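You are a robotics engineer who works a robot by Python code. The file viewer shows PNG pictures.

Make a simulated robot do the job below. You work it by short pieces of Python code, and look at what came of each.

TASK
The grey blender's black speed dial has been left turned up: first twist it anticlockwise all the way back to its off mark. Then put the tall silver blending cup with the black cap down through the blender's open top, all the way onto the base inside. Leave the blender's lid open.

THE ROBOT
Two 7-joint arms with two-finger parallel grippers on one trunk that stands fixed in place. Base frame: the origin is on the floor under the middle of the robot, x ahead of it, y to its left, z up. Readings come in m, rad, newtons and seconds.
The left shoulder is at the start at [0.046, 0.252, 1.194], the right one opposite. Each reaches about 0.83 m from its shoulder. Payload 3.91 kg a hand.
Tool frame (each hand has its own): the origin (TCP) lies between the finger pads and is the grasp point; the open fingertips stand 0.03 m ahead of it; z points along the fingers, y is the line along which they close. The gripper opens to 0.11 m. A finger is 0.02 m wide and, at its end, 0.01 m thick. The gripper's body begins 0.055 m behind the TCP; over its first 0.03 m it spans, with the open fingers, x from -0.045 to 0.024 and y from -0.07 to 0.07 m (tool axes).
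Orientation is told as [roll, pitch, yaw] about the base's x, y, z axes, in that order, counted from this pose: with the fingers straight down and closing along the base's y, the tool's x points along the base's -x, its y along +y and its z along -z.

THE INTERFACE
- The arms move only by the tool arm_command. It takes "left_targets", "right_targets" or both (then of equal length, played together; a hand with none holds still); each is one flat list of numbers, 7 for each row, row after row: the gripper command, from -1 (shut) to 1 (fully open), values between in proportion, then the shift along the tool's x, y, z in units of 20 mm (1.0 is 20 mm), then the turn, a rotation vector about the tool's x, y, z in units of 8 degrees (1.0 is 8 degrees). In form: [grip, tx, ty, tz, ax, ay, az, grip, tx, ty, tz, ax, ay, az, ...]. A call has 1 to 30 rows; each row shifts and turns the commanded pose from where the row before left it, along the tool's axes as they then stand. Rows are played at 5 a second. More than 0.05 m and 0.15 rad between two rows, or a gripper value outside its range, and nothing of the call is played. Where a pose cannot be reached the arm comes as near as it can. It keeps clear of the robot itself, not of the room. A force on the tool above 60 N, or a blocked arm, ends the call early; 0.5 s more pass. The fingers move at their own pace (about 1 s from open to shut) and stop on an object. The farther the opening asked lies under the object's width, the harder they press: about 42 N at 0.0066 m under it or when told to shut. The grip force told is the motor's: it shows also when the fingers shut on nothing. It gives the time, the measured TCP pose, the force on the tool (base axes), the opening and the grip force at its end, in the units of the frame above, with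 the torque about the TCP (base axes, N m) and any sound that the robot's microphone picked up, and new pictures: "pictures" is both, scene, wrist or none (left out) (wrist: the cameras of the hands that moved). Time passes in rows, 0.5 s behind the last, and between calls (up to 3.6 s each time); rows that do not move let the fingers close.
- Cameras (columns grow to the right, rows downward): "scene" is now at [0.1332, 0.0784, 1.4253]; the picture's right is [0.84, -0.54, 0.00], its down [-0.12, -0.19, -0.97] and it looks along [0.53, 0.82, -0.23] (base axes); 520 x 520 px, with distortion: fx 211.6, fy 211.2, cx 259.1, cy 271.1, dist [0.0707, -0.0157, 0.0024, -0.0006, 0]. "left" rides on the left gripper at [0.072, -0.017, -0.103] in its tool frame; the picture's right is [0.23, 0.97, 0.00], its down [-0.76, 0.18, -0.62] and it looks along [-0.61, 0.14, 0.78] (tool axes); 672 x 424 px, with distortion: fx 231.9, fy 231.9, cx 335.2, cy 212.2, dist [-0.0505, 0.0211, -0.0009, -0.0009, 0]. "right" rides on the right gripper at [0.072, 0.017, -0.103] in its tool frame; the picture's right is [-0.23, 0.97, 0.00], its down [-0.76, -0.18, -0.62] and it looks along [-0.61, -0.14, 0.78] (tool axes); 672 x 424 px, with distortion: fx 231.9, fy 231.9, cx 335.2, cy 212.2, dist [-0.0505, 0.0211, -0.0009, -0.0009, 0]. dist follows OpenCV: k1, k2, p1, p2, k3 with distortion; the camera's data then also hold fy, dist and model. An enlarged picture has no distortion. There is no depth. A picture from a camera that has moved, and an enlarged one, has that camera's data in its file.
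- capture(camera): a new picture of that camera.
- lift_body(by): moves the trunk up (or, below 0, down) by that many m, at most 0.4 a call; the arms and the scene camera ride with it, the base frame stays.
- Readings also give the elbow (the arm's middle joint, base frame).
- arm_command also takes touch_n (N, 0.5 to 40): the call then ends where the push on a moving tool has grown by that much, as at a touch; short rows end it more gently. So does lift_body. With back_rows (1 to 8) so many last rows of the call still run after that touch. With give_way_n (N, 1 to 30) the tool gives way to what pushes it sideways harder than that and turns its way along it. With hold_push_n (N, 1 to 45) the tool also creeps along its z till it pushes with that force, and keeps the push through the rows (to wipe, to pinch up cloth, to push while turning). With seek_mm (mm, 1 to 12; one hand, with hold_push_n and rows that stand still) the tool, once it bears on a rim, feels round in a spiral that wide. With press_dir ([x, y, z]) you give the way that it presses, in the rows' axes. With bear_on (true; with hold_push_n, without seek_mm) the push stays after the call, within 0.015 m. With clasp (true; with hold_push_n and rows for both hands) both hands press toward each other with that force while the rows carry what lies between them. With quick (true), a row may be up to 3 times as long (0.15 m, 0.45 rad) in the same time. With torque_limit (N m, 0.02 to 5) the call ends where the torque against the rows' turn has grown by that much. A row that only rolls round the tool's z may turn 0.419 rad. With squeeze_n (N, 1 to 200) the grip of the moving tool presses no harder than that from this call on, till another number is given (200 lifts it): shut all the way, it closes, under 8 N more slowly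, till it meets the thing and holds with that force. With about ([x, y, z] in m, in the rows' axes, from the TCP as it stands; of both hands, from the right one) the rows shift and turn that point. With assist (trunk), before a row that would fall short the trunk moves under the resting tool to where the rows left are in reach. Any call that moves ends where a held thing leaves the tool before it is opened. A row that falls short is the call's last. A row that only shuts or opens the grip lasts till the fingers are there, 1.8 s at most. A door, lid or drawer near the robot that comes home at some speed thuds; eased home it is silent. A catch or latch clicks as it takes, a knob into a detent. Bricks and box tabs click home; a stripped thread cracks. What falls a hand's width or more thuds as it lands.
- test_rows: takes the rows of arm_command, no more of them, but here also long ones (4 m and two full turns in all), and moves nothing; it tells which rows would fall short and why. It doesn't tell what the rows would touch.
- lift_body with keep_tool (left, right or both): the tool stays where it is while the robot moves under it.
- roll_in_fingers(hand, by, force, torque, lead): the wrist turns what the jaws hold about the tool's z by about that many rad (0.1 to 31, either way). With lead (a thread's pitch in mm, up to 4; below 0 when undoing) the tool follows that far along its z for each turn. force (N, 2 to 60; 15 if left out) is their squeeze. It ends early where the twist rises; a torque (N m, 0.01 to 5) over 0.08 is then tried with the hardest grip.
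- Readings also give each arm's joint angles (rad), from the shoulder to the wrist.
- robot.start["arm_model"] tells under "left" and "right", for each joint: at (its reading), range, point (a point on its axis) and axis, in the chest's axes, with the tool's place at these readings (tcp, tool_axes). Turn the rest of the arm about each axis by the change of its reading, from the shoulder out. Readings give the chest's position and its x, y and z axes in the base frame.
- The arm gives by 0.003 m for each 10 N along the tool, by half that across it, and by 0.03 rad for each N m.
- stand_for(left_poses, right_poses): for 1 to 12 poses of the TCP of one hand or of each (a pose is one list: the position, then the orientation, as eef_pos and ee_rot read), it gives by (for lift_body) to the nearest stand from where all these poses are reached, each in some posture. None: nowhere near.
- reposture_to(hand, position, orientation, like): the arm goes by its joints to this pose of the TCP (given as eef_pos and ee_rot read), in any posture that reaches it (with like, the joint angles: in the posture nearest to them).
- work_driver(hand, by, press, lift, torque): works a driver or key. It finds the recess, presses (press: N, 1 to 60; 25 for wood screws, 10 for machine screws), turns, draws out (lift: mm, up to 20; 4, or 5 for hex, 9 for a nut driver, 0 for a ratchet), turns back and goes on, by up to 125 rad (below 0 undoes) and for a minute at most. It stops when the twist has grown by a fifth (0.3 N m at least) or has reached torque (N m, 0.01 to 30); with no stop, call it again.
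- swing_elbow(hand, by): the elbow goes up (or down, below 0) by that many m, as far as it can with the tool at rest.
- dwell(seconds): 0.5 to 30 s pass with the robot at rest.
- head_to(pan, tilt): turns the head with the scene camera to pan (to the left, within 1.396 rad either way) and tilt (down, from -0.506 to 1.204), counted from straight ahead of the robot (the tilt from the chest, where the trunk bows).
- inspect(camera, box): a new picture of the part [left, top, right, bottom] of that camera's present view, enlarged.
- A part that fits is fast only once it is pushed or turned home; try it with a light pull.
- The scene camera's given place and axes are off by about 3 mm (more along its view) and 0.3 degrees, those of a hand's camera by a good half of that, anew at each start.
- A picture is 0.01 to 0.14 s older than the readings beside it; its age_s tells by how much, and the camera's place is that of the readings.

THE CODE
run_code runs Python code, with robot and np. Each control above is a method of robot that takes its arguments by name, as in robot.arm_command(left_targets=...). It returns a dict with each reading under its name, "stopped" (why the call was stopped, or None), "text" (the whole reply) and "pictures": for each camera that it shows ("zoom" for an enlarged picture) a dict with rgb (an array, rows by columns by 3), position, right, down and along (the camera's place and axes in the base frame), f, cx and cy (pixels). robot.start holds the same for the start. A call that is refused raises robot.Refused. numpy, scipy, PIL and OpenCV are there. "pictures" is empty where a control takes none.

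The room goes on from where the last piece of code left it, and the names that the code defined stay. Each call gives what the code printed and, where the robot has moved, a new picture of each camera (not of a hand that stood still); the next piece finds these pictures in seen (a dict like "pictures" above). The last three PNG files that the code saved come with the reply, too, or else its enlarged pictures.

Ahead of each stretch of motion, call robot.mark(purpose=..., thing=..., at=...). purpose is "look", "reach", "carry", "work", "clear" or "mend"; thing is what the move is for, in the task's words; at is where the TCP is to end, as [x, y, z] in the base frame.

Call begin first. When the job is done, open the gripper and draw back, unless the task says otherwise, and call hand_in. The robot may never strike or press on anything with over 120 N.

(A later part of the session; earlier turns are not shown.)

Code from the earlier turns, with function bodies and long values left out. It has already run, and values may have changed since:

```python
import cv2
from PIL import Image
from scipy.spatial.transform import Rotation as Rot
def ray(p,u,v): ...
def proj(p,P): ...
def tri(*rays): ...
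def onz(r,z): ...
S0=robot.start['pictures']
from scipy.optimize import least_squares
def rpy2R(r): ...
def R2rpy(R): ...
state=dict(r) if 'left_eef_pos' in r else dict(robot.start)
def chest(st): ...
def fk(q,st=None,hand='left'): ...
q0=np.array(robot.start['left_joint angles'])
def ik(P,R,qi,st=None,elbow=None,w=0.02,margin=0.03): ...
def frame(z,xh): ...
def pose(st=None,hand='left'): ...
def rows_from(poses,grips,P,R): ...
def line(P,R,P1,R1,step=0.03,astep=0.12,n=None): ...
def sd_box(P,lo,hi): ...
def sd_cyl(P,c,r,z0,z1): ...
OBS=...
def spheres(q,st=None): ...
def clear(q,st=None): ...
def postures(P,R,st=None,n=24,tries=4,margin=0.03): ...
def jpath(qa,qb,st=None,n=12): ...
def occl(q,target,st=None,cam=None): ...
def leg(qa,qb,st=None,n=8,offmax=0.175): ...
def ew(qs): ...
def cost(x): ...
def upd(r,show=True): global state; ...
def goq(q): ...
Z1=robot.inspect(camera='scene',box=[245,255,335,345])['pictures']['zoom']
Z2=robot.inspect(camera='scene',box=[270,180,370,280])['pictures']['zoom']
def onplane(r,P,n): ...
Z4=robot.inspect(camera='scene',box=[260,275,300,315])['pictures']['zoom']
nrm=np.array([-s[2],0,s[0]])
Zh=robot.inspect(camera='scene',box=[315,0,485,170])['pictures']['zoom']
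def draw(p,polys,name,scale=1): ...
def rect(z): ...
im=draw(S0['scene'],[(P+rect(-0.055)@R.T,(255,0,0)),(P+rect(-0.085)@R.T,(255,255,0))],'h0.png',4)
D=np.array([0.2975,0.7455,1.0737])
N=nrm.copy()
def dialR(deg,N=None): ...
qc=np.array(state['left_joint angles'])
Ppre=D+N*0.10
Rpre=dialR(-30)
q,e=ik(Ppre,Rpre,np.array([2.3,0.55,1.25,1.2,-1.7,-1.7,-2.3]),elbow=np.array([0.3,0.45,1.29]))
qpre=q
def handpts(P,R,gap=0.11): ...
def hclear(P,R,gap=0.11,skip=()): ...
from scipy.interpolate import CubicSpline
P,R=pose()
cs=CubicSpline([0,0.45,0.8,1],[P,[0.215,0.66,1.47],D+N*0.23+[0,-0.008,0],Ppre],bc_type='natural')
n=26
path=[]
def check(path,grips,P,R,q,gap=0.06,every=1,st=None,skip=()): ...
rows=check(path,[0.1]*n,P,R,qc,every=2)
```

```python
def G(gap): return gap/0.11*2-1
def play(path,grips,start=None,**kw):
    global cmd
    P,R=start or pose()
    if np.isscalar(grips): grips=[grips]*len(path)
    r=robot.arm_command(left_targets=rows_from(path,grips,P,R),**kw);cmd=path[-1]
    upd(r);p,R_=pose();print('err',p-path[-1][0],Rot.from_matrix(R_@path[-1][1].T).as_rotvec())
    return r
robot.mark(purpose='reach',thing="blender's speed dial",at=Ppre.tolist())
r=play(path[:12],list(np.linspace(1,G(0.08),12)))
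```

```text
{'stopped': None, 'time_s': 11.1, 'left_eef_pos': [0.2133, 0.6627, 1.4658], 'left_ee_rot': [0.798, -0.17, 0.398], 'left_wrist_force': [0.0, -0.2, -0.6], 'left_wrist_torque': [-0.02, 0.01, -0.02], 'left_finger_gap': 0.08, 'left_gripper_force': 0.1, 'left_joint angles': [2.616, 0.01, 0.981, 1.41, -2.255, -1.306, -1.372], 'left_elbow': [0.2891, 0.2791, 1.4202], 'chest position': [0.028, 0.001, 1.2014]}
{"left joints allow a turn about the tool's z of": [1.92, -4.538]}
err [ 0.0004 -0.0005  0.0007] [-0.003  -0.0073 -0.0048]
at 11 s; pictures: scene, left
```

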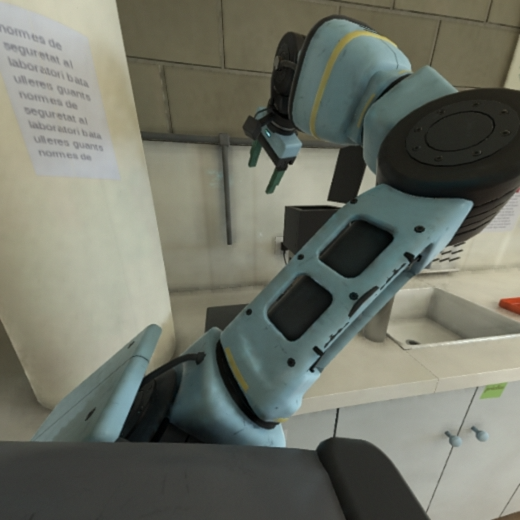

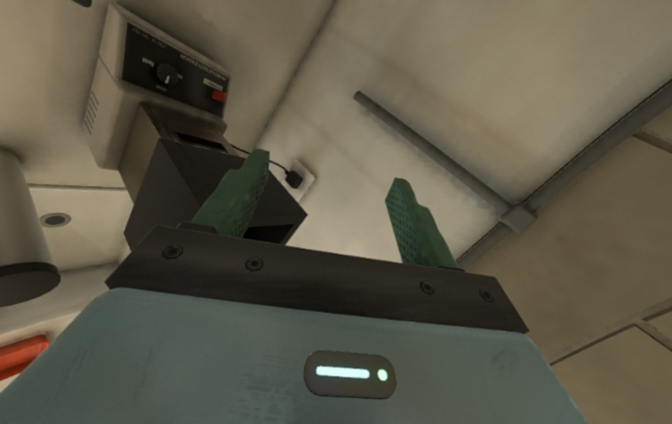

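```python
S3=dict(seen)
W1=robot.inspect(camera='left',box=[105,20,245,120])['pictures']['zoom']
W2=robot.inspect(camera='left',box=[100,110,330,260])['pictures']['zoom']
def bright(p,name,g=0.55,scale=1.5):
    im=(255*(p['rgb']/255.)**g).astype(np.uint8);Image.fromarray(cv2.resize(im,None,fx=scale,fy=scale,interpolation=cv2.INTER_CUBIC)).save(name)
bright(W1,'a.png',0.7,2);bright(W2,'b.png',0.55,2)
```

```text
at 11 s; pictures: a.png, b.png
```

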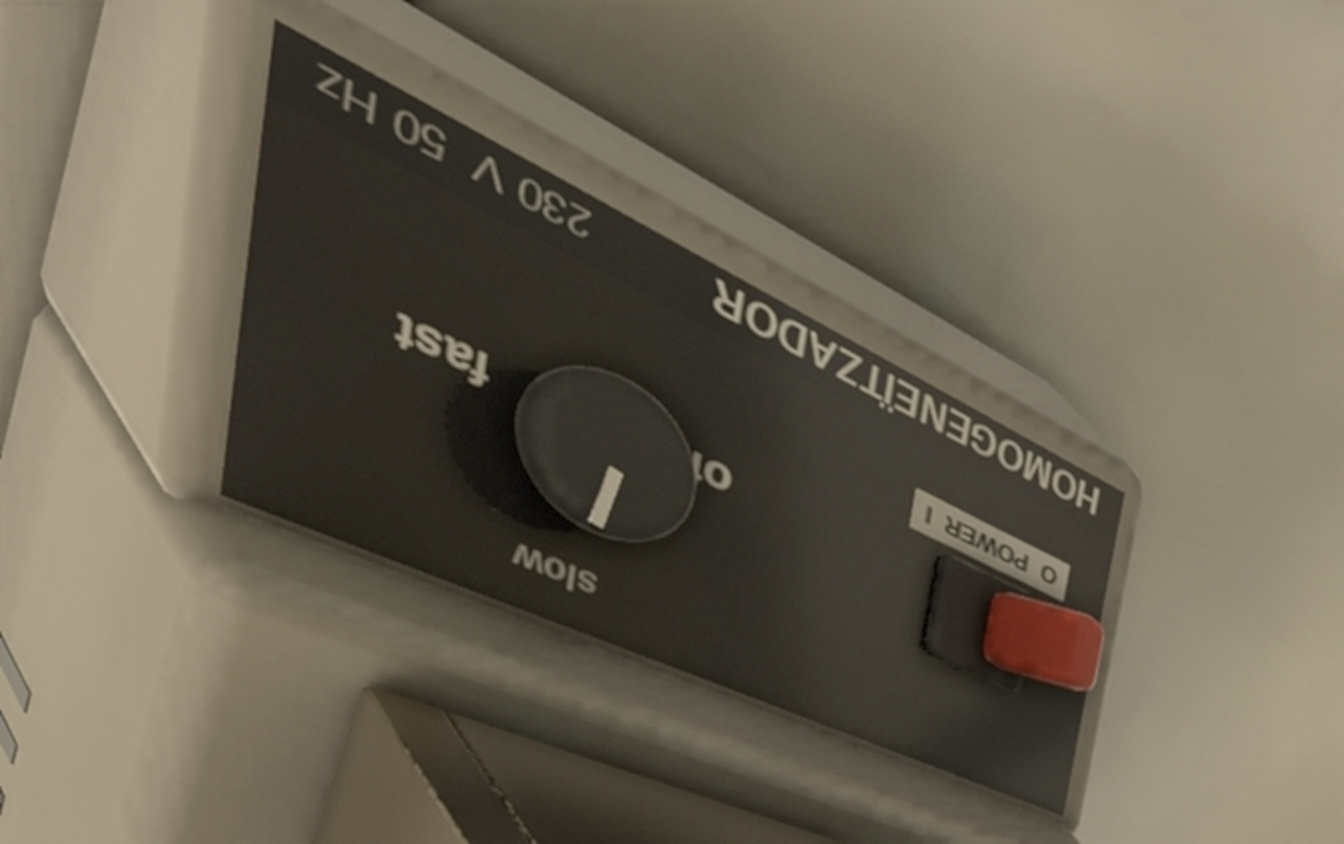

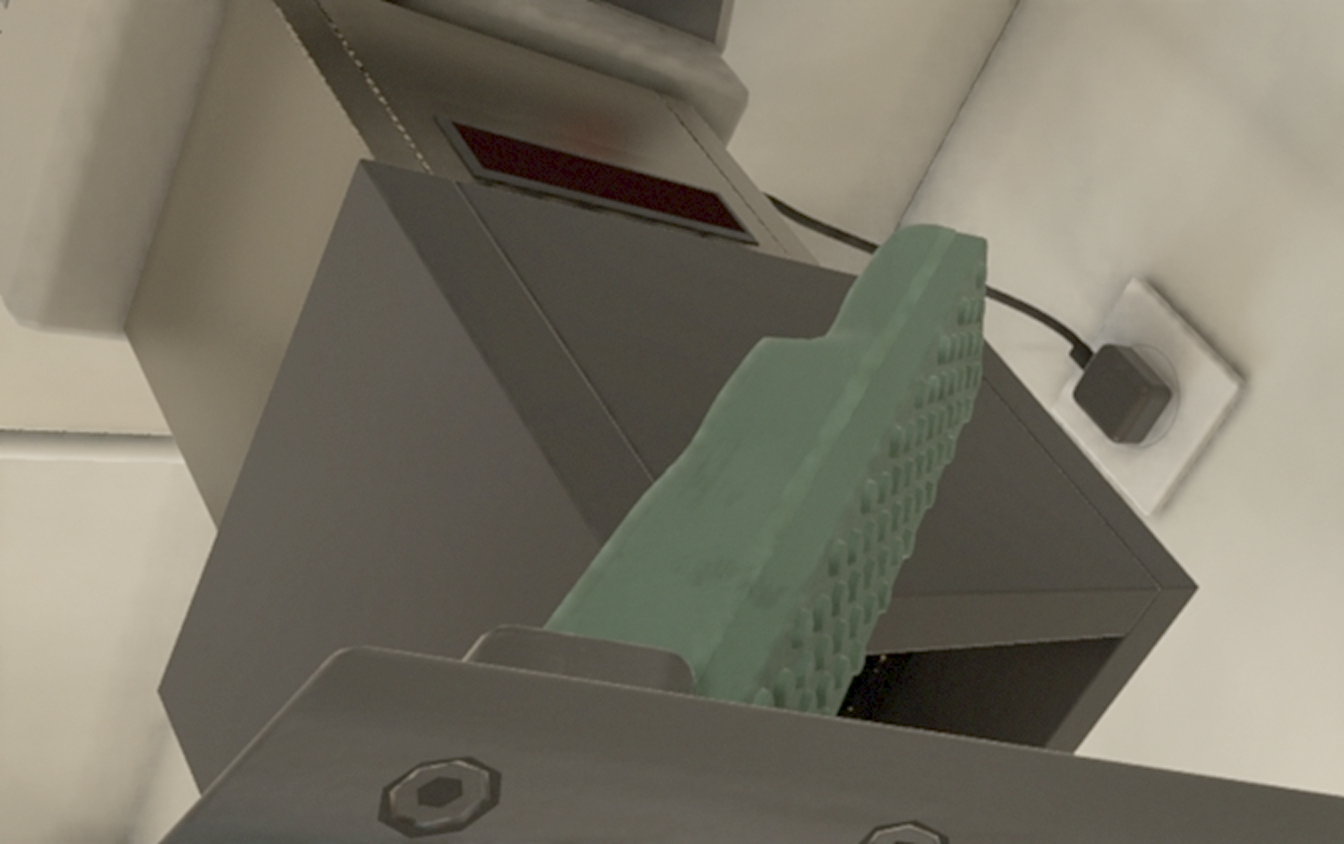

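```python
def r2(p,u,v,s=2): return ray(p,(u+0.5)/s-0.5,(v+0.5)/s-0.5)
T={}
for n,a,b in [('pn_top',(451,357),(222,494)),('pf_top',(294,97),(1064,817)),('pf_bot',(66,208),(1123,492)),('dial',(269,268),(608,455)),('ptr_out',(312,241),(596,524)),('ptr_in',(273,251),(615,469)),('slow',(361,281),(555,570)),('fast',(286,367),(443,350))]:
    T[n],e=tri(ray(Z4,*a),r2(W1,*b));print(n,T[n],e[0])
nn=np.cross(T['pf_top']-T['pn_top'],T['pf_bot']-T['pf_top']);nn/=np.linalg.norm(nn);print(nn)
print('pn_bot',onplane(r2(W1,275,20),T['pn_top'],nn),'off',onplane(r2(W1,704,466),T['pn_top'],nn))
for n,a,b in [('box_nb',(143,402),(361,160)),('box_nbb',(400,389),(159,692)),('box_ft',(81,136),(1197,587)),('in_f',(116,137),(1123,636))]:
    T[n],e=tri(ray(Z2,*a),r2(W2,*b));print(n,T[n],e[0])
print('tower',tri(ray(Z1,305,217),r2(W1,370,688)),tri(ray(Z1,506,204),r2(W2,125,328)))
```

```text
pn_top [0.3294 0.6917 1.0714] 0.001081836078618325
pf_top [0.3323 0.8458 1.0792] 0.0012352393876836427
pf_bot [0.2627 0.849  1.0462] 0.0001789028609209861
dial [0.2948 0.7393 1.0768] 0.0004829371338899081
ptr_out [0.3056 0.7373 1.0848] 0.0008144185645660074
ptr_in [0.2953 0.7386 1.0821] 0.0006633951172608682
slow [0.3213 0.7398 1.0701] 0.0004806628509622873
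fast [0.2946 0.7199 1.0569] 0.0005007691549735884
[-0.4303 -0.0378  0.9019]
pn_bot [0.2601 0.6947 1.0385] off [0.2941 0.7631 1.0576]
box_nb [0.3241 0.6842 1.2309] 0.0008166255891202018
box_nbb [0.4858 0.6813 1.2301] 0.0024416139319580485
box_ft [0.3245 0.8315 1.3718] 0.0015037749612774787
in_f [0.3427 0.815  1.3714] 0.002237172828534328
tower (array([0.3432, 0.7067, 1.1007]), [0.000925730860682177, 0.0009257308606822811]) (array([0.4678, 0.704 , 1.0991]), [0.0018421115588138674, 0.001842111558813826])
at 11 s; pictures: none, as the robot has not moved
```

```python
D=np.array([0.295,0.741,1.077]);N=np.array([-0.42,0,0.9075]);N/=np.linalg.norm(N)
Pn=D+N*0.075;Rn=dialR(-45)
dP=Pn-path[-1][0];dR=Rot.from_matrix(Rn@path[-1][1].T).as_rotvec()
p2=[(p+dP*(k+1)/14,Rot.from_rotvec(dR*((k+1)/14)**1.5).as_matrix()@r_) for k,(p,r_) in enumerate(path[12:])]
P,R=pose();g=list(np.linspace(G(0.076),G(0.05),14))
rows=check(p2,g,P,R,np.array(state['left_joint angles']),every=2)
t=robot.test_rows(left_targets=rows.ravel().tolist())['text'];print(t)
if t.startswith('every'):
    robot.mark(purpose='reach',thing="blender's speed dial",at=Pn.tolist())
    r=play(p2,g)
```

```text
rows 14 max step 0.027 0.116
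1 [0.207 0.673 1.447] [-0.14  0.66 -0.74] [-0.94 -0.33 -0.11] [ 2.65  0.04  1.02  1.41 -2.26 -1.32 -1.46] 0.0 [0.28 0.29 1.43] (0.117, 'top') (0.095, 'top')
3 [0.2   0.693 1.406] [-0.05  0.55 -0.83] [-0.98 -0.18 -0.06] [ 2.72  0.1   1.12  1.41 -2.26 -1.35 -1.65] 0.0 [0.27 0.31 1.44] (0.1, 'top') (0.102, 'top')
5 [0.199 0.711 1.363] [ 0.05  0.44 -0.9 ] [-1.    0.   -0.05] [ 2.79  0.17  1.23  1.42 -2.24 -1.35 -1.83] 0.0 [0.25 0.34 1.45] (0.089, 'top') (0.095, 'top')
7 [0.203 0.726 1.316] [ 0.15  0.33 -0.93] [-0.98  0.19 -0.09] [ 2.85  0.25  1.33  1.43 -2.22 -1.34 -2.02] 0.0 [0.23 0.36 1.45] (0.078, 'top') (0.083, 'top')
9 [0.214 0.735 1.268] [ 0.25  0.22 -0.94] [-0.91  0.38 -0.15] [ 2.9   0.33  1.44  1.44 -2.2  -1.33 -2.2 ] 0.0 [0.22 0.39 1.45] (0.063, 'top') (0.073, 'top')
11 [0.231 0.74  1.219] [ 0.33  0.12 -0.94] [-0.82  0.54 -0.22] [ 2.93  0.41  1.55  1.44 -2.18 -1.3  -2.38] 0.0 [0.2  0.41 1.44] (0.048, 'top') (0.052, 'top')
13 [0.252 0.741 1.17 ] [ 0.4   0.03 -0.92] [-0.7   0.66 -0.28] [ 2.94  0.5   1.67  1.44 -2.16 -1.26 -2.55] 0.0 [0.2  0.44 1.43] (0.029, 'top') (0.036, 'blender')
14 [0.263 0.741 1.145] [ 0.42  0.   -0.91] [-0.64  0.71 -0.3 ] [ 2.93  0.54  1.72  1.44 -2.15 -1.23 -2.62] 0.0 [0.19 0.45 1.42] (0.018, 'top') (0.023, 'blender')
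every row is in reach
{'stopped': None, 'time_s': 14.3, 'left_eef_pos': [0.2607, 0.7434, 1.1423], 'left_ee_rot': [0.314, -0.295, -0.829], 'left_wrist_force': [-0.3, 0.7, 0.9], 'left_wrist_torque': [-0.01, -0.02, -0.02], 'left_finger_gap': 0.05, 'left_gripper_force': 0.1, 'left_joint angles': [2.601, 0.531, 1.541, 1.431, -1.791, -1.503, -2.74], 'left_elbow': [0.2566, 0.4445, 1.3648], 'chest position': [0.0278, 0.0001, 1.2012]}
{"left joints allow a turn about the tool's z of": [0.349, -5.76]}
err [-0.0028  0.0024 -0.0028] [0.0034 0.006  0.0042]
at 14 s; pictures: scene, left
```

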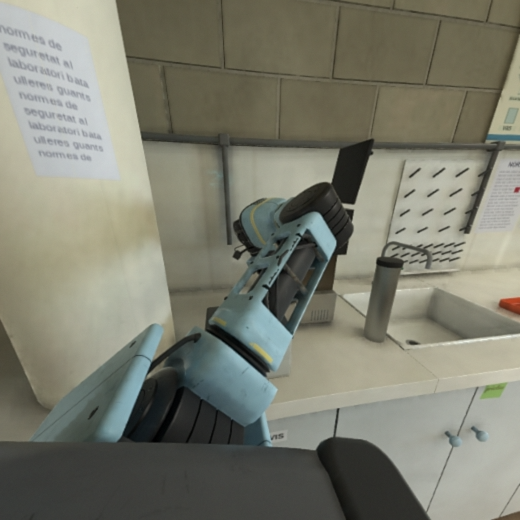

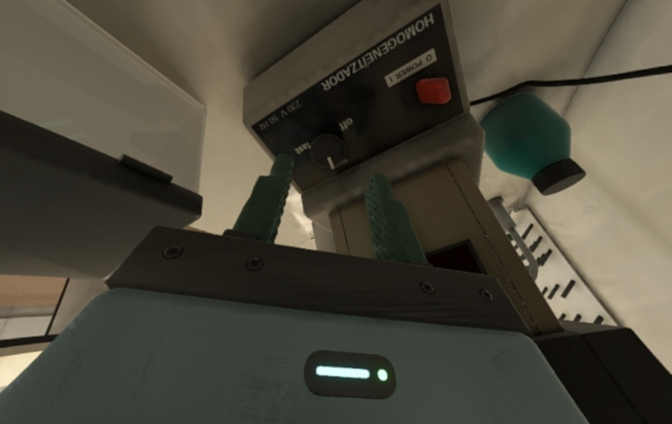

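```python
S4=dict(seen)
rr=robot.inspect(camera='left',box=[235,5,475,205]);W3=rr['pictures']['zoom']
rr=robot.inspect(camera='left',box=[270,105,390,185]);W4=rr['pictures']['zoom']
print(rr['text'])
P,R=pose();print(P+R@np.array([0.072,-0.017,-0.103]),W4['position'],S4['left']['position'])
bright(W3,'a.png',0.6,2);bright(W4,'b.png',0.55,2)
print(open('now.json').read()[:1500])
```

```text
5.20 times; it has an f, cx and cy of its own
[0.1606 0.7816 1.2101] [0.1605 0.7817 1.2096] [0.1605 0.7817 1.2096]
{"scene": "pics/030_scene", "right": "pics/030_right", "left": "pics/030_left"}
at 14 s; pictures: a.png, b.png
```

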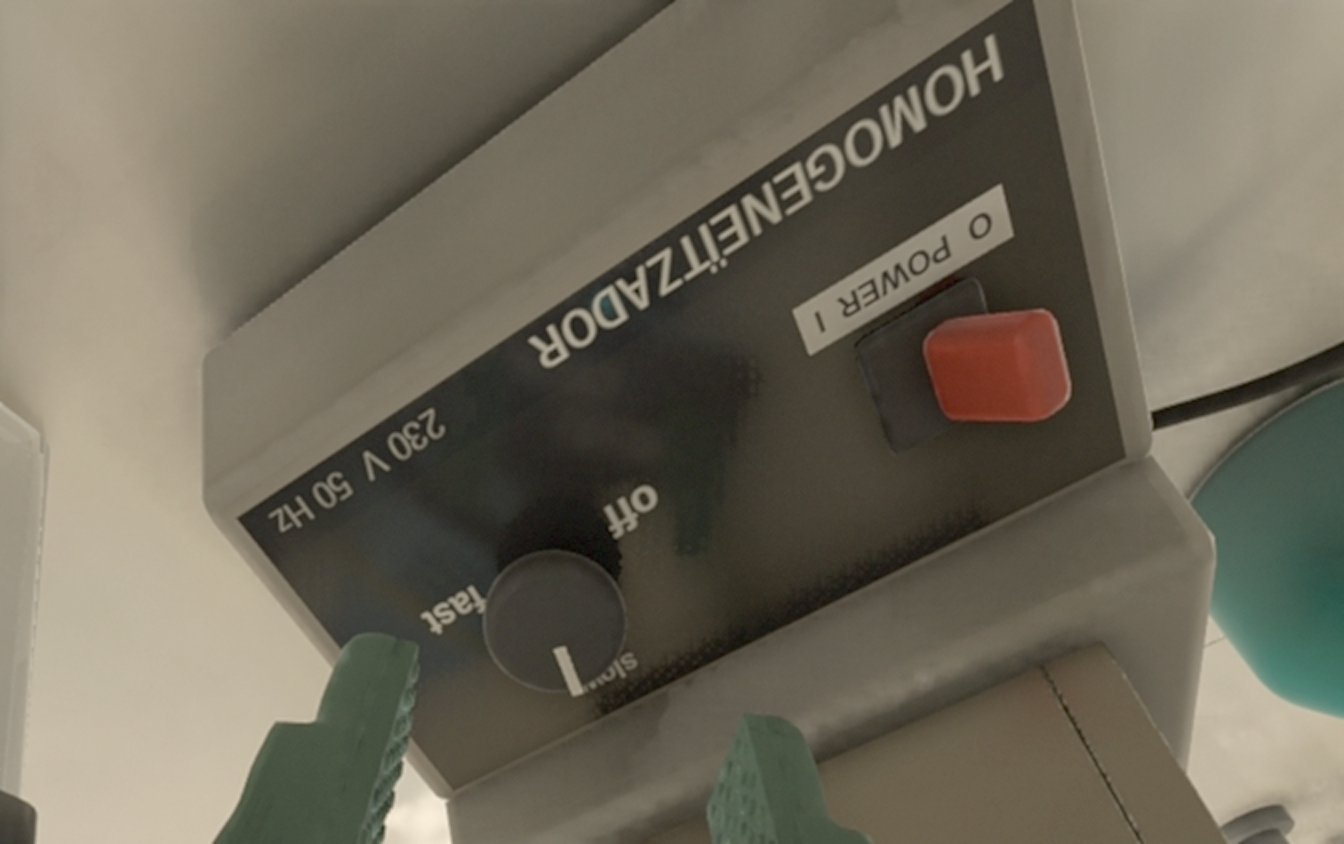

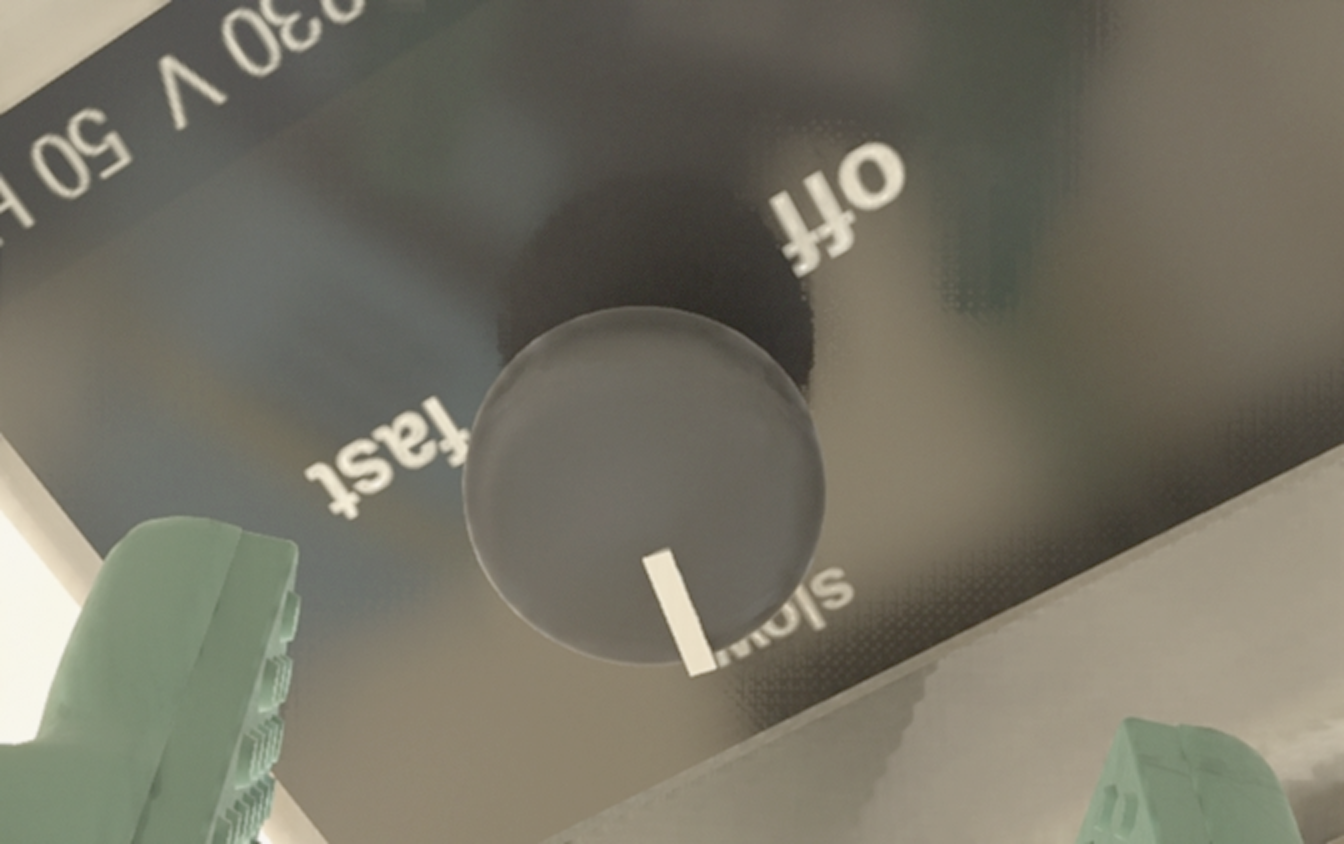

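```python
obs={'pn_top':[ray(Z4,451,357),r2(W1,222,494),r2(W3,453,791)],'pf_top':[ray(Z4,294,97),r2(W1,1064,817),r2(W3,1125,459)],'pn_bot':[None,r2(W1,275,20),r2(W3,237,517)],
'dial':[ray(Z4,269,270),r2(W1,606,453),r2(W4,644,484)],'ptr_out':[ray(Z4,312,241),r2(W1,596,524),r2(W4,704,672)],'ptr_in':[ray(Z4,273,251),r2(W1,615,469),r2(W4,656,553)],
'fast':[ray(Z4,286,367),r2(W1,443,350),r2(W4,390,460)],'lab1':[None,r2(W1,1070,566),r2(W3,1003,183)]}
for k,v in obs.items():
    a=tri(*[x for x in v if x is not None]);b=tri(*v[1:]);T[k]=a[0];print(k,a[0],np.round(a[1],4),b[0],round(b[1][0],4), tri(v[0],v[2])[0] if v[0] else '')
A=np.array([T[k] for k in('pn_top','pf_top','pn_bot','fast','lab1')]);c=A.mean(0);nn=np.linalg.svd(A-c)[2][2];nn*=np.sign(nn[2]);print(nn,(A-c)@nn)
print('heights',[(k,(T[k]-c)@nn) for k in('dial','ptr_in','ptr_out')])
up=np.array([1,0,0])-nn*nn[0];up/=np.linalg.norm(up);lf=np.cross(nn,up)
def ang(v): return np.degrees(np.arctan2(v@lf,v@up))
off=onplane(r2(W4,836,206),c,nn);slow=onplane(r2(W4,783,622),c,nn);fast=onplane(r2(W4,390,460),c,nn)
print('off',ang(off-T['dial']),'slow',ang(slow-T['dial']),'fast',ang(fast-T['dial']),'ptr',ang(T['ptr_out']-T['ptr_in']))
print('dia',np.linalg.norm(onplane(r2(W4,463,484),T['dial'],nn)-onplane(r2(W4,825,484),T['dial'],nn)))
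P,R=pose();print('dial in tool',R.T@(T['dial']-P))
for uv in [(298,541),(1128,717)]: print('tip',R.T@(onplane(r2(W4,*uv),P+R[:,2]*0.03,R[:,2])-P))
```

```text
pn_top [0.3275 0.6891 1.0727] [0.002  0.0022 0.0029] [0.3257 0.6895 1.0735] 0.0022 [0.3276 0.6874 1.0723]
pf_top [0.3317 0.8453 1.0778] [0.0025 0.0014 0.0031] [0.3314 0.8458 1.076 ] 0.002 [0.3317 0.8444 1.0777]
pn_bot [0.2572 0.6923 1.0431] [0.0022 0.0022] [0.2572 0.6923 1.0431] 0.0022 
dial [0.2934 0.7378 1.0761] [0.0017 0.0015 0.0028] [0.2928 0.7379 1.0754] 0.0021 [0.293  0.7368 1.0759]
ptr_out [0.304  0.7348 1.0858] [0.0016 0.002  0.0026] [0.3026 0.7349 1.0864] 0.0021 [0.304  0.7334 1.0855]
ptr_in [0.294  0.737  1.0823] [0.0017 0.0016 0.0027] [0.2931 0.7371 1.082 ] 0.002 [0.2938 0.7359 1.082 ]
fast [0.2929 0.7173 1.0584] [0.0014 0.0021 0.0027] [0.2916 0.7175 1.0594] 0.0022 [0.2926 0.7158 1.0581]
lab1 [0.2812 0.838  1.0531] [0.0019 0.0019] [0.2812 0.838  1.0531] 0.0019 
[-0.4053 -0.0083  0.9141] [-0.0007  0.001   0.0007  0.0001 -0.001 ]
heights [('dial', np.float64(0.01580288438364499)), ('ptr_in', np.float64(0.021239210978029725)), ('ptr_out', np.float64(0.02045035123436085))]
off 112.83954635343322 slow -5.000412702502287 fast -113.83309908546181 ptr -11.592197192706413
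dia 0.027930905735090876
dial in tool [-0.0059 -0.0026  0.0738]
tip [ 0.0063 -0.0273  0.03  ]
tip [0.0063 0.0242 0.03  ]
at 14 s; pictures: none, as the robot has not moved
```

```python
def h(u,v,s=2): return ((u+0.5)/s-0.5,(v+0.5)/s-0.5)
OB={'pn_top':[('s',Z4,(451,357)),('l',W1,h(222,494)),('l',W3,h(453,791))],
'pf_top':[('s',Z4,(294,97)),('l',W1,h(1064,817)),('l',W3,h(1125,459))],
'pn_bot':[('l',W1,h(275,20)),('l',W3,h(237,517))],'pf_bot':[('s',Z4,(66,208)),('l',W1,h(1123,492))],
'dial':[('s',Z4,(270,271)),('l',W1,h(606,453)),('l',W4,h(644,484))],
'ptr_out':[('s',Z4,(312,239)),('l',W1,h(596,524)),('l',W4,h(704,672))],
'ptr_in':[('s',Z4,(273,249)),('l',W1,h(615,469)),('l',W4,h(656,553))],
'fast':[('s',Z4,(286,367)),('l',W1,h(443,350)),('l',W4,h(390,460))],
'lab1':[('s',Z4,(136,189)),('l',W1,h(1070,566)),('l',W3,h(1003,183))],
'lab2':[('s',Z4,(163,245)),('l',W1,h(915,488)),('l',W3,h(792,311))],
'lab3':[('s',Z4,(187,235)),('l',W1,h(909,524)),('l',W3,h(811,355))],
'box_nb':[('s',Z2,(143,402)),('l',W2,h(361,160))],'box_nbb':[('s',Z2,(400,389)),('l',W2,h(159,692))],'box_ft':[('s',Z2,(81,136)),('l',W2,h(1197,587))],
'tow_n':[('s',Z1,(305,217)),('l',W1,h(370,688))],'tow_b':[('s',Z1,(506,204)),('l',W2,h(125,328))],'tow_f':[('l',W2,h(688,103)),('l',W3,h(1104,644))]}
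def camaxes(p): return np.stack([p['right'],p['down'],p['along']],1)
print(camaxes(W4)-camaxes(S4['left']))
def fix(p,d):
    C=camaxes(p);q=dict(p);q['position']=np.array(p['position'])+C@d[:3];C2=C@Rot.from_rotvec(d[3:]).as_matrix()
    q['right'],q['down'],q['along']=C2.T;return q
P4,R4=pose()
def solve(x,ret=False):
    d={'s':x[:6],'l':x[6:]};e=[];out={}
    for k,v in OB.items():
        rays=[ray(fix(p,d[c]),*uv) for c,p,uv in v];X=tri(*rays)[0]
        w=[1/np.linalg.norm(X-o)**2 for o,_ in rays];A=sum(wi*(np.eye(3)-np.outer(dd,dd)) for wi,(o,dd) in zip(w,rays));b=sum(wi*(np.eye(3)-np.outer(dd,dd))@o for wi,(o,dd) in zip(w,rays));X=np.linalg.solve(A,b);out[k]=X
        for o,dd in rays: e+=list(np.cross(X-o,dd)/np.linalg.norm(X-o)/0.0015)
    tips=[R4.T@(onplane(r2(fix(W4,d['l']),*uv),P4+R4[:,2]*0.029,R4[:,2])-P4) for uv in [(298,541),(1128,717)]]
    e.append((tips[0][1]+tips[1][1])/2/0.0004)
    if ret: return out,tips,np.sqrt(np.mean(np.square(e)))
    return np.r_[e,x[:3]/0.003,x[3:6]/0.005,x[6:9]/0.0018,x[9:]/0.003]
sol=least_squares(solve,np.zeros(12),x_scale=0.003,diff_step=None,jac='3-point');DX={'s':sol.x[:6],'l':sol.x[6:]};print(DX)
T,tips,rms=solve(sol.x,True);print(rms,tips)
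for k in T: print(k,T[k])
A=np.array([T[k] for k in('pn_top','pf_top','pn_bot','pf_bot','fast')]);c=A.mean(0);nn=np.linalg.svd(A-c)[2][2];nn*=np.sign(nn[2]);print(nn,(A-c)@nn,[(k,(T[k]-c)@nn) for k in('dial','ptr_in','ptr_out')])
print('dial in tool',R4.T@(T['dial']-P4))
```

```text
[[0. 0. 0.]
 [0. 0. 0.]
 [0. 0. 0.]]
{'s': array([-0.0017,  0.0009,  0.0039, -0.0014, -0.0033,  0.0013]), 'l': array([ 0.0023, -0.0013, -0.0019,  0.0023, -0.0003,  0.0009])}
0.2314134540869895 [array([ 0.0095, -0.0256,  0.029 ]), array([0.0095, 0.0257, 0.029 ])]
pn_top [0.3246 0.6908 1.0712]
pf_top [0.3282 0.8469 1.0765]
pn_bot [0.2556 0.6934 1.0399]
pf_bot [0.2588 0.8499 1.0442]
dial [0.2909 0.7397 1.0739]
ptr_out [0.3011 0.7366 1.0847]
ptr_in [0.2912 0.739  1.0806]
fast [0.2902 0.719  1.0569]
lab1 [0.278  0.8394 1.054 ]
lab2 [0.2772 0.8028 1.0527]
lab3 [0.2846 0.8028 1.056 ]
box_nb [0.3209 0.6849 1.229 ]
box_nbb [0.4814 0.6817 1.2286]
box_ft [0.3231 0.8375 1.3687]
tow_n [0.3391 0.7067 1.0995]
tow_b [0.463  0.704  1.0981]
tow_f [0.3416 0.8294 1.1034]
[-0.4183 -0.0177  0.9081] [-0.0004  0.0002 -0.     -0.0003  0.0005] [('dial', np.float64(0.015260435100584772)), ('ptr_in', np.float64(0.021267849737107793)), ('ptr_out', np.float64(0.020882367342363414))]
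dial in tool [-0.0023 -0.0035  0.0748]
at 14 s; pictures: none, as the robot has not moved
```

```python
D=T['dial'].copy();N=np.array([-0.42,-0.007,0.9075]);N/=np.linalg.norm(N)
# settled tool pose from a hand-camera picture
Pz,Rz=pose(robot.start);Cz=camaxes(S0['left'])
CT=np.array([[0.2276,0.9737,0],[-0.7616,0.1781,-0.6231],[-0.6067,0.1418,0.7822]]).T
def settled():
    p=robot.capture(camera='left')['pictures']['left'];U,_,V=np.linalg.svd(camaxes(p)@CT.T);R=U@V
    return np.array(p['position'])-R@np.array([0.0722,-0.0169,-0.1027]),R
Ps,Rs=settled();P,R=pose();print(Ps,P,Rot.from_matrix(Rs@R.T).as_rotvec())
Pg=D+N*0.020;Rg=dialR(-45)
p3=[(D+N*0.058,Rg),(D+N*0.042,Rg),(D+N*0.030,Rg),(D+N*0.023,Rg),(Pg,Rg)]
g=[G(0.047),G(0.044),G(0.044),G(0.044),G(0.044)]
OBS['blender']=lambda P:np.minimum(sd_box(P,[0.329,0.685,0.9],[0.475,0.86,1.103]),sd_box(P,[0.339,0.70,0.9],[0.468,0.835,1.24]))
turn=[(Pg,dialR(a)) for a in range(-30,100,15)]
check(p3+turn,g+[-1]*len(turn),Ps,Rs,np.array(state['left_joint angles']),gap=0.034)
robot.mark(purpose='reach',thing="blender's speed dial",at=Pg.tolist())
r=play(p3,g,start=(Ps,Rs),touch_n=8)
```

```text
[0.2608 0.7434 1.1424] [0.2607 0.7434 1.1423] [ 0.0003 -0.0033  0.0009]
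rows 14 max step 0.017 0.262
1 [0.267 0.739 1.127] [ 0.42  0.01 -0.91] [-0.64  0.71 -0.29] [ 2.58  0.53  1.58  1.46 -1.77 -1.47 -2.77] 0.0 [0.26 0.45 1.36] (0.017, 'top') (0.024, 'blender')
2 [0.273 0.739 1.112] [ 0.42  0.01 -0.91] [-0.64  0.71 -0.29] [ 2.55  0.53  1.61  1.47 -1.75 -1.44 -2.77] 0.0 [0.27 0.45 1.35] (0.016, 'top') (0.015, 'blender')
3 [0.278 0.739 1.101] [ 0.42  0.01 -0.91] [-0.64  0.71 -0.29] [ 2.54  0.53  1.64  1.47 -1.74 -1.42 -2.78] 0.0 [0.27 0.45 1.35] (0.018, 'top') (0.01, 'blender')
4 [0.281 0.74  1.095] [ 0.42  0.01 -0.91] [-0.64  0.71 -0.29] [ 2.53  0.54  1.65  1.47 -1.73 -1.41 -2.78] 0.0 [0.27 0.45 1.35] (0.019, 'blender') (0.007, 'blender')
5 [0.283 0.74  1.092] [ 0.42  0.01 -0.91] [-0.64  0.71 -0.29] [ 2.52  0.54  1.66  1.47 -1.73 -1.41 -2.78] 0.0 [0.27 0.45 1.34] (0.018, 'blender') (0.006, 'blender')
6 [0.283 0.74  1.092] [ 0.42  0.01 -0.91] [-0.79  0.5  -0.36] [ 2.51  0.54  1.65  1.47 -1.72 -1.42 -2.52] 0.0 [0.27 0.45 1.34] (0.024, 'blender') (0.01, 'blender')
7 [0.283 0.74  1.092] [ 0.42  0.01 -0.91] [-0.88  0.26 -0.4 ] [ 2.5   0.54  1.65  1.47 -1.71 -1.43 -2.26] 0.0 [0.28 0.45 1.34] (0.032, 'blender') (0.016, 'blender')
8 [0.283 0.74  1.092] [ 0.42  0.01 -0.91] [-0.91  0.   -0.42] [ 2.49  0.54  1.64  1.47 -1.7  -1.44 -2.  ] 0.0 [0.28 0.45 1.34] (0.041, 'blender') (0.023, 'blender')
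9 [0.283 0.74  1.092] [ 0.42  0.01 -0.91] [-0.88 -0.26 -0.41] [ 2.48  0.53  1.64  1.47 -1.69 -1.45 -1.74] 0.0 [0.28 0.45 1.34] (0.032, 'blender') (0.016, 'blender')
10 [0.283 0.74  1.092] [ 0.42  0.01 -0.91] [-0.79 -0.5  -0.37] [ 2.47  0.53  1.63  1.47 -1.68 -1.45 -1.47] 0.0 [0.28 0.45 1.33] (0.024, 'blender') (0.01, 'blender')
11 [0.283 0.74  1.092] [ 0.42  0.01 -0.91] [-0.64 -0.7  -0.3 ] [ 2.46  0.53  1.63  1.47 -1.67 -1.46 -1.21] 0.0 [0.28 0.45 1.33] (0.018, 'blender') (0.006, 'blender')
12 [0.283 0.74  1.092] [ 0.42  0.01 -0.91] [-0.45 -0.86 -0.22] [ 2.46  0.53  1.63  1.47 -1.66 -1.47 -0.95] 0.0 [0.28 0.45 1.33] (0.014, 'blender') (0.003, 'blender')
13 [0.283 0.74  1.092] [ 0.42  0.01 -0.91] [-0.23 -0.97 -0.12] [ 2.45  0.53  1.62  1.47 -1.66 -1.47 -0.69] 0.0 [0.28 0.45 1.33] (0.013, 'blender') (0.003, 'blender')
14 [0.283 0.74  1.092] [ 0.42  0.01 -0.91] [-0.   -1.   -0.01] [ 2.44  0.53  1.62  1.47 -1.65 -1.48 -0.43] 0.0 [0.28 0.45 1.33] (0.014, 'blender') (0.005, 'blender')
{'stopped': None, 'time_s': 16.9, 'left_eef_pos': [0.2837, 0.7384, 1.0927], 'left_ee_rot': [0.315, -0.299, -0.838], 'left_wrist_force': [-0.5, 0.0, 0.2], 'left_wrist_torque': [-0.01, 0.02, -0.02], 'left_finger_gap': 0.0441, 'left_gripper_force': 0.0, 'left_joint angles': [2.525, 0.536, 1.663, 1.464, -1.737, -1.41, -2.77], 'left_elbow': [0.2705, 0.4474, 1.3466], 'chest position': [0.0279, -0.0001, 1.2012]}
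{"left joints allow a turn about the tool's z of": [0.175, -5.76]}
err [ 0.0012 -0.0012  0.0006] [-0.0066  0.0026 -0.0045]
at 17 s; pictures: scene, left
```

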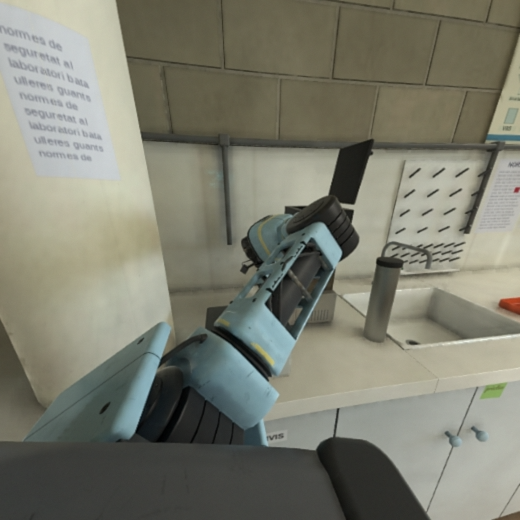

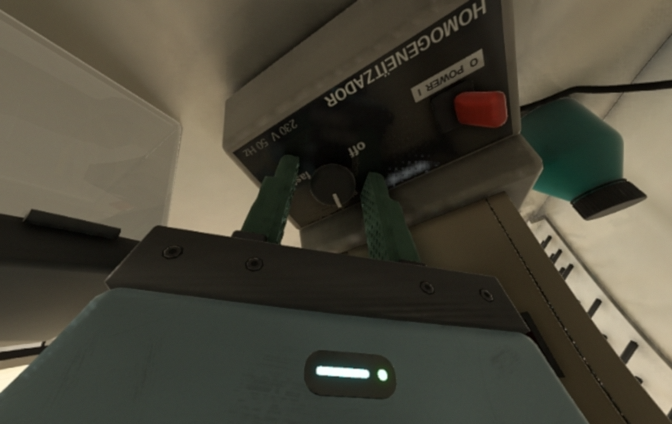

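```python
W5=robot.inspect(camera='left',box=[260,135,410,230])['pictures']['zoom'];W5f=fix(W5,DX['l'])
Ps,Rs=settled();print(Ps,Rs.T@(D-Ps))
up=np.array([1,0,0])-N*N[0];up/=np.linalg.norm(up);lf=np.cross(N,up)
th=np.linspace(0,2*np.pi,60)[:,None]
q=dict(W5f);q['rgb']=(255*(W5['rgb']/255.)**0.55)
_=draw(q,[(D+0.014*(np.cos(th)*up+np.sin(th)*lf),(255,0,0)),([Ps+Rs[:,2]*0.02],(0,255,0)),([D],(255,0,0))],'a.png',2)
```

```text
[0.283  0.7383 1.0933] [0.0016 0.0004 0.021 ]
at 17 s; pictures: a.png
```

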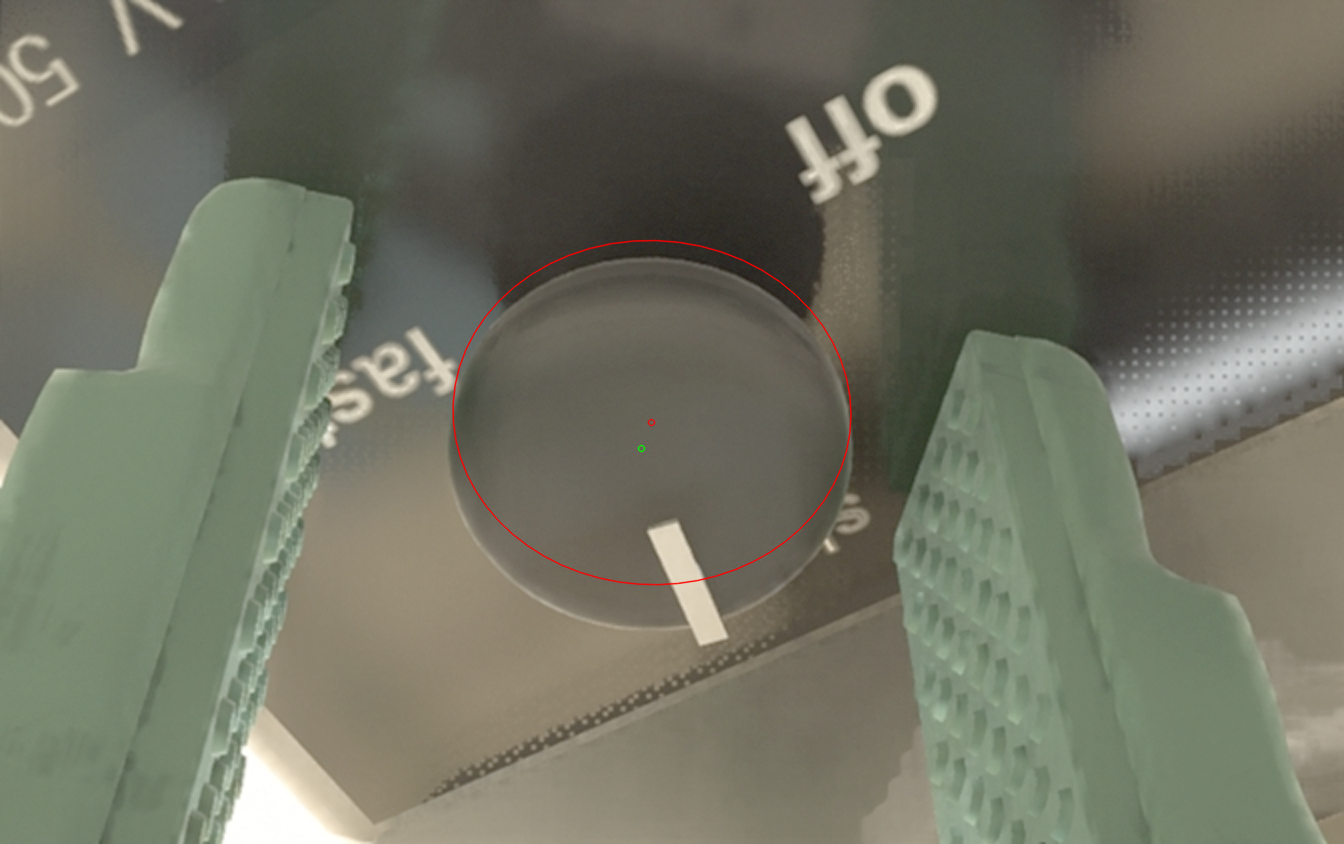

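```python
robot.mark(purpose='work',thing="blender's speed dial",at=Ps.tolist())
r=upd(robot.arm_command(left_targets=[-1,0,0.025,0,0,0,0, -1,0,0,0,0,0,0, -1,0,0,0,0,0,0],squeeze_n=22))
Pa,Ra=pose()
if 0.022<r['left_finger_gap']<0.031 and np.linalg.norm(r['left_wrist_force'])<8:
    rows=[]
    for d in [5,8]+[10]*9+[7,5]+[3]*7: rows+=[-1,0,0,0,0,0,-d/8]
    r=upd(robot.arm_command(left_targets=rows,torque_limit=0.25));print(r['text'])
    print('turned',np.degrees(Rot.from_matrix(Ra.T@pose()[1]).as_rotvec()))
```

```text
{'stopped': None, 'time_s': 18.4, 'left_eef_pos': [0.2829, 0.7382, 1.0931], 'left_ee_rot': [0.319, -0.294, -0.84], 'left_wrist_force': [0.8, 0.3, 1.5], 'left_wrist_torque': [-0.13, 0.11, -0.02], 'left_finger_gap': 0.0274, 'left_gripper_force': 21.4, 'left_joint angles': [2.524, 0.534, 1.66, 1.464, -1.737, -1.408, -2.772], 'left_elbow': [0.2727, 0.4484, 1.3462], 'chest position': [0.0279, 0.0, 1.2012]}
{'left_mean force': [0.51, 0.83, 0.44], 'right_mean force': [-0.15, 0.4, -0.26], "left joints allow a turn about the tool's z of": [0.175, -5.76]}
{'stopped': 'stopped in row 18 (left hand): the torque grew by the amount asked; the commanded pose is now the measured one', 'time_s': 22.4, 'left_eef_pos': [0.2837, 0.7403, 1.0931], 'left_ee_rot': [-0.425, -0.078, 1.411], 'left_wrist_force': [0.2, 0.0, 0.2], 'left_wrist_torque': [-0.07, -0.07, -0.01], 'left_finger_gap': 0.0276, 'left_gripper_force': 20.1, 'left_joint angles': [2.445, 0.532, 1.616, 1.464, -1.655, -1.484, -0.597], 'left_elbow': [0.2831, 0.4475, 1.3273], 'chest position': [0.0279, 0.0002, 1.201]}
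{"left joints allow a turn about the tool's z of": [2.443, -3.491], 'stopped in row 18 (left hand)': 'the torque grew by the amount asked; the commanded pose is now the measured one'}
time_s: 22.4
left_eef_pos: [0.2837, 0.7403, 1.0931]
left_ee_rot: [-0.425, -0.078, 1.411]
left_wrist_force: [0.2, 0.0, 0.2]
left_wrist_torque: [-0.07, -0.07, -0.01]
left_finger_gap: 0.0276
left_gripper_force: 20.1
left_joint angles: [2.445, 0.532, 1.616, 1.464, -1.655, -1.484, -0.597]
left_elbow: [0.2831, 0.4475, 1.3273]
right_eef_pos: [0.4636, -0.1397, 1.324]
right_ee_rot: [0.001, 0.001, 0.0]
right_wrist_force: [0.4, -0.3, 0.9]
right_wrist_torque: [0.02, 0.0, 0.02]
right_finger_gap: 0.1102
right_gripper_force: 0.1
right_joint angles: [2.51, 0.429, -1.456, 1.347, -1.093, 2.011, -2.082]
right_elbow: [0.308, -0.3639, 1.3703]
left joints allow a turn about the tool's z of: [2.443, -3.491]
trunk travel left (down, up): [-0.451, 0.063]
chest position: [0.0279, 0.0002, 1.201]
chest axes: [[0.9374, 0.0, -0.3484], [0.0, 1.0, 0.0], [0.3484, 0.0, 0.9374]]
head pan, tilt: [1.388, 0.351]
stopped in row 18 (left hand): the torque grew by the amount asked; the commanded pose is now the measured one
turned [   0.0236   -0.0877 -125.2787]
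at 22 s; pictures: scene, left
```

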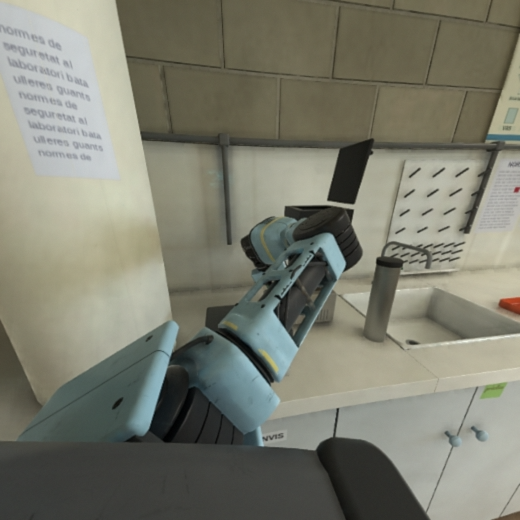

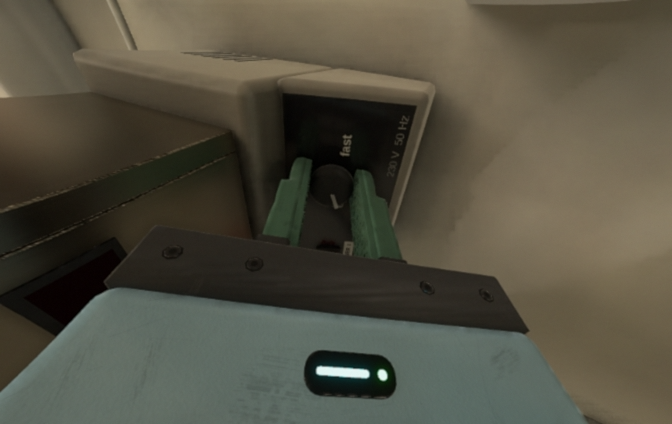

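```python
W6=robot.inspect(camera='left',box=[260,135,410,230])['pictures']['zoom'];W6f=fix(W6,DX['l'])
bright(W6,'a.png',0.55,2)
def ptr(p,pf):
    g=p['rgb'].mean(2);c=proj(pf,D+N*0.006)[0];yy,xx=np.mgrid[:g.shape[0],:g.shape[1]]
    m=((g>np.median(g[int(c[1])-40:int(c[1])+40,int(c[0])-40:int(c[0])+40])+35)&(np.hypot(xx-c[0],yy-c[1])<95)).astype(np.uint8)
    n,l,s,_=cv2.connectedComponentsWithStats(m);k=1+np.argmax(s[1:,4]);ys,xs=np.nonzero(l==k)
    X=np.array([onplane(ray(pf,u,v),D+N*0.007,N) for u,v in zip(xs,ys)]);d=np.linalg.svd(X-X.mean(0),full_matrices=False)[2][0];d*=np.sign(d@(X.mean(0)-D))
    return ang(d),len(X),xs.mean(),ys.mean()
print(ptr(W5,W5f),ptr(W6,W6f))
base=D-N*0.0153
print('off',ang(onplane(r2(W5f,862,132),base,N)-base),ang(onplane(r2(fix(W4,DX['l']),836,206),base,N)-base),'fast',ang(T['fast']-base))
```

```text
(np.float64(56.97349243120084), 1601, np.float64(324.9787632729544), np.float64(296.9163023110556)) (np.float64(116.27196817975069), 1221, np.float64(336.1408681408681), np.float64(299.13349713349714))
off 103.05997788618183 106.11543398610519 fast -110.36032503248896
at 22 s; pictures: a.png
```

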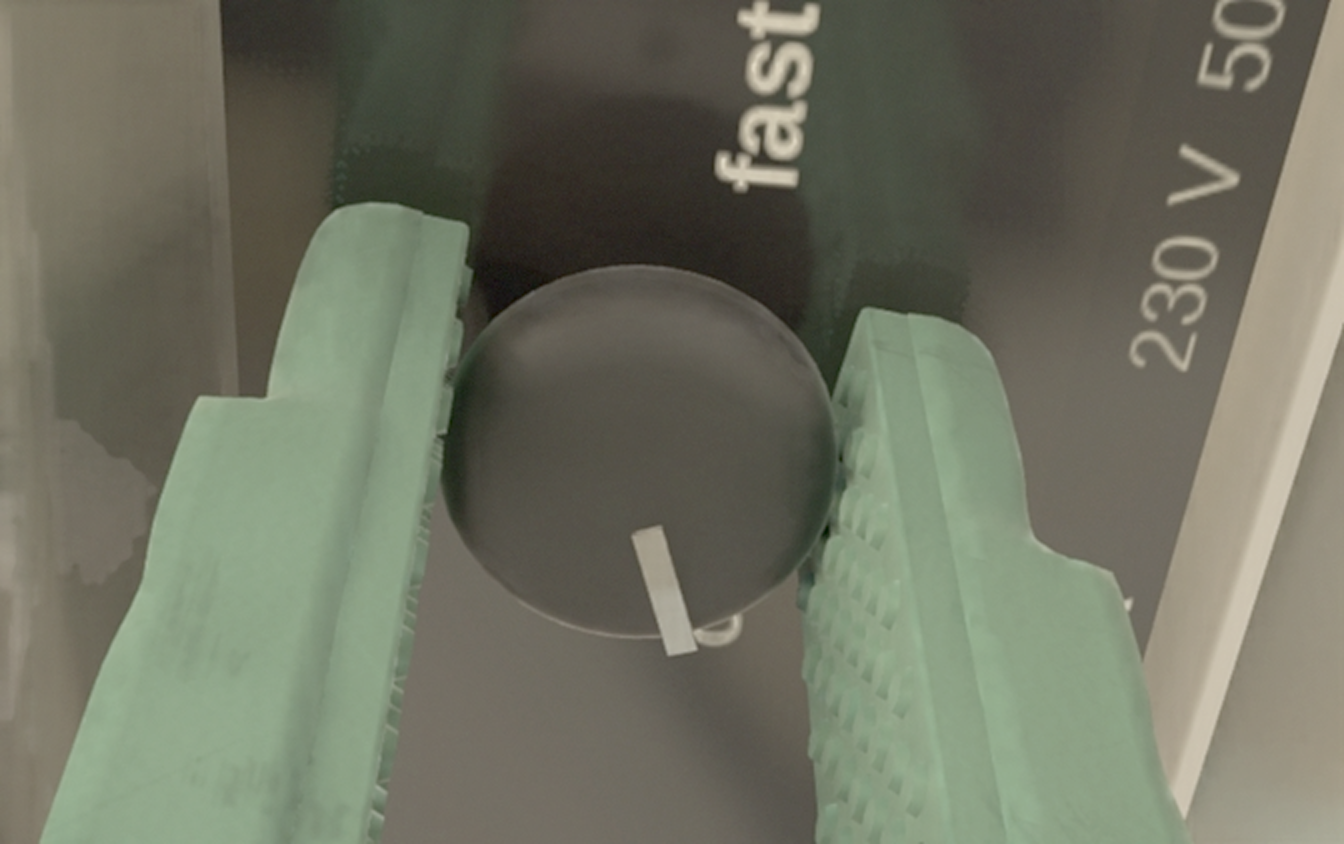

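```python
for pf,a,b in [(W5f,(663,524),(712,641)),(W6f,(647,530),(682,654))]:
    print('pointer',ang(onplane(r2(pf,*b),D+N*0.007,N)-onplane(r2(pf,*a),D+N*0.007,N)))
C=np.array([0.402,0.766])
def tiltR(az,phi):
    az,phi=np.radians([az,phi]);return frame([np.cos(az)*np.cos(phi),np.sin(az)*np.cos(phi),-np.sin(phi)],[np.cos(az)*np.sin(phi),np.sin(az)*np.sin(phi),np.cos(phi)])
sh=fk(q0)[2][1];print(sh)
for az,el in [(55,45),(55,25),(90,60),(0,30)]:
    u=np.array([np.cos(np.radians(az))*np.cos(np.radians(el)),np.sin(np.radians(az))*np.cos(np.radians(el)),np.sin(np.radians(el))]);R1=tiltR(az,30)
    for d in (0.62,0.635,0.65,0.665,0.68):
        P1=sh+u*d+0.19*R1[:,2]
        print(az,el,d,robot.stand_for(left_poses=[P1.tolist()+R2rpy(R1).tolist()])['text'])
def cyl(c,r,z): return np.c_[c[0]+r*np.cos(th),c[1]+r*np.sin(th),np.full(len(th),z)]
import glob;print(sorted(glob.glob('pics/*'))[:14])
```

```text
pointer -12.874076729523352
pointer 105.90684028372654
[0.0466 0.2522 1.194 ]
55 45 0.62 by: None
55 45 0.635 by: None
55 45 0.65 by: None
55 45 0.665 by: None
55 45 0.68 by: None
55 25 0.62 by: None
55 25 0.635 by: None
55 25 0.65 by: None
55 25 0.665 by: None
55 25 0.68 by: None
90 60 0.62 by: None
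90 60 0.635 by: None
90 60 0.65 by: None
90 60 0.665 by: None
90 60 0.68 by: None
0 30 0.62 by: None
0 30 0.635 by: None
0 30 0.65 by: None
0 30 0.665 by: None
0 30 0.68 by: None
['pics/000_left.json', 'pics/000_left.png', 'pics/000_right.json', 'pics/000_right.png', 'pics/000_scene.json', 'pics/000_scene.png', 'pics/001_left.json', 'pics/001_left.png', 'pics/001_right.json', 'pics/001_right.png', 'pics/001_scene.json', 'pics/001_scene.png', 'pics/002_zoom.json', 'pics/002_zoom.png']
at 22 s; pictures: scene
```

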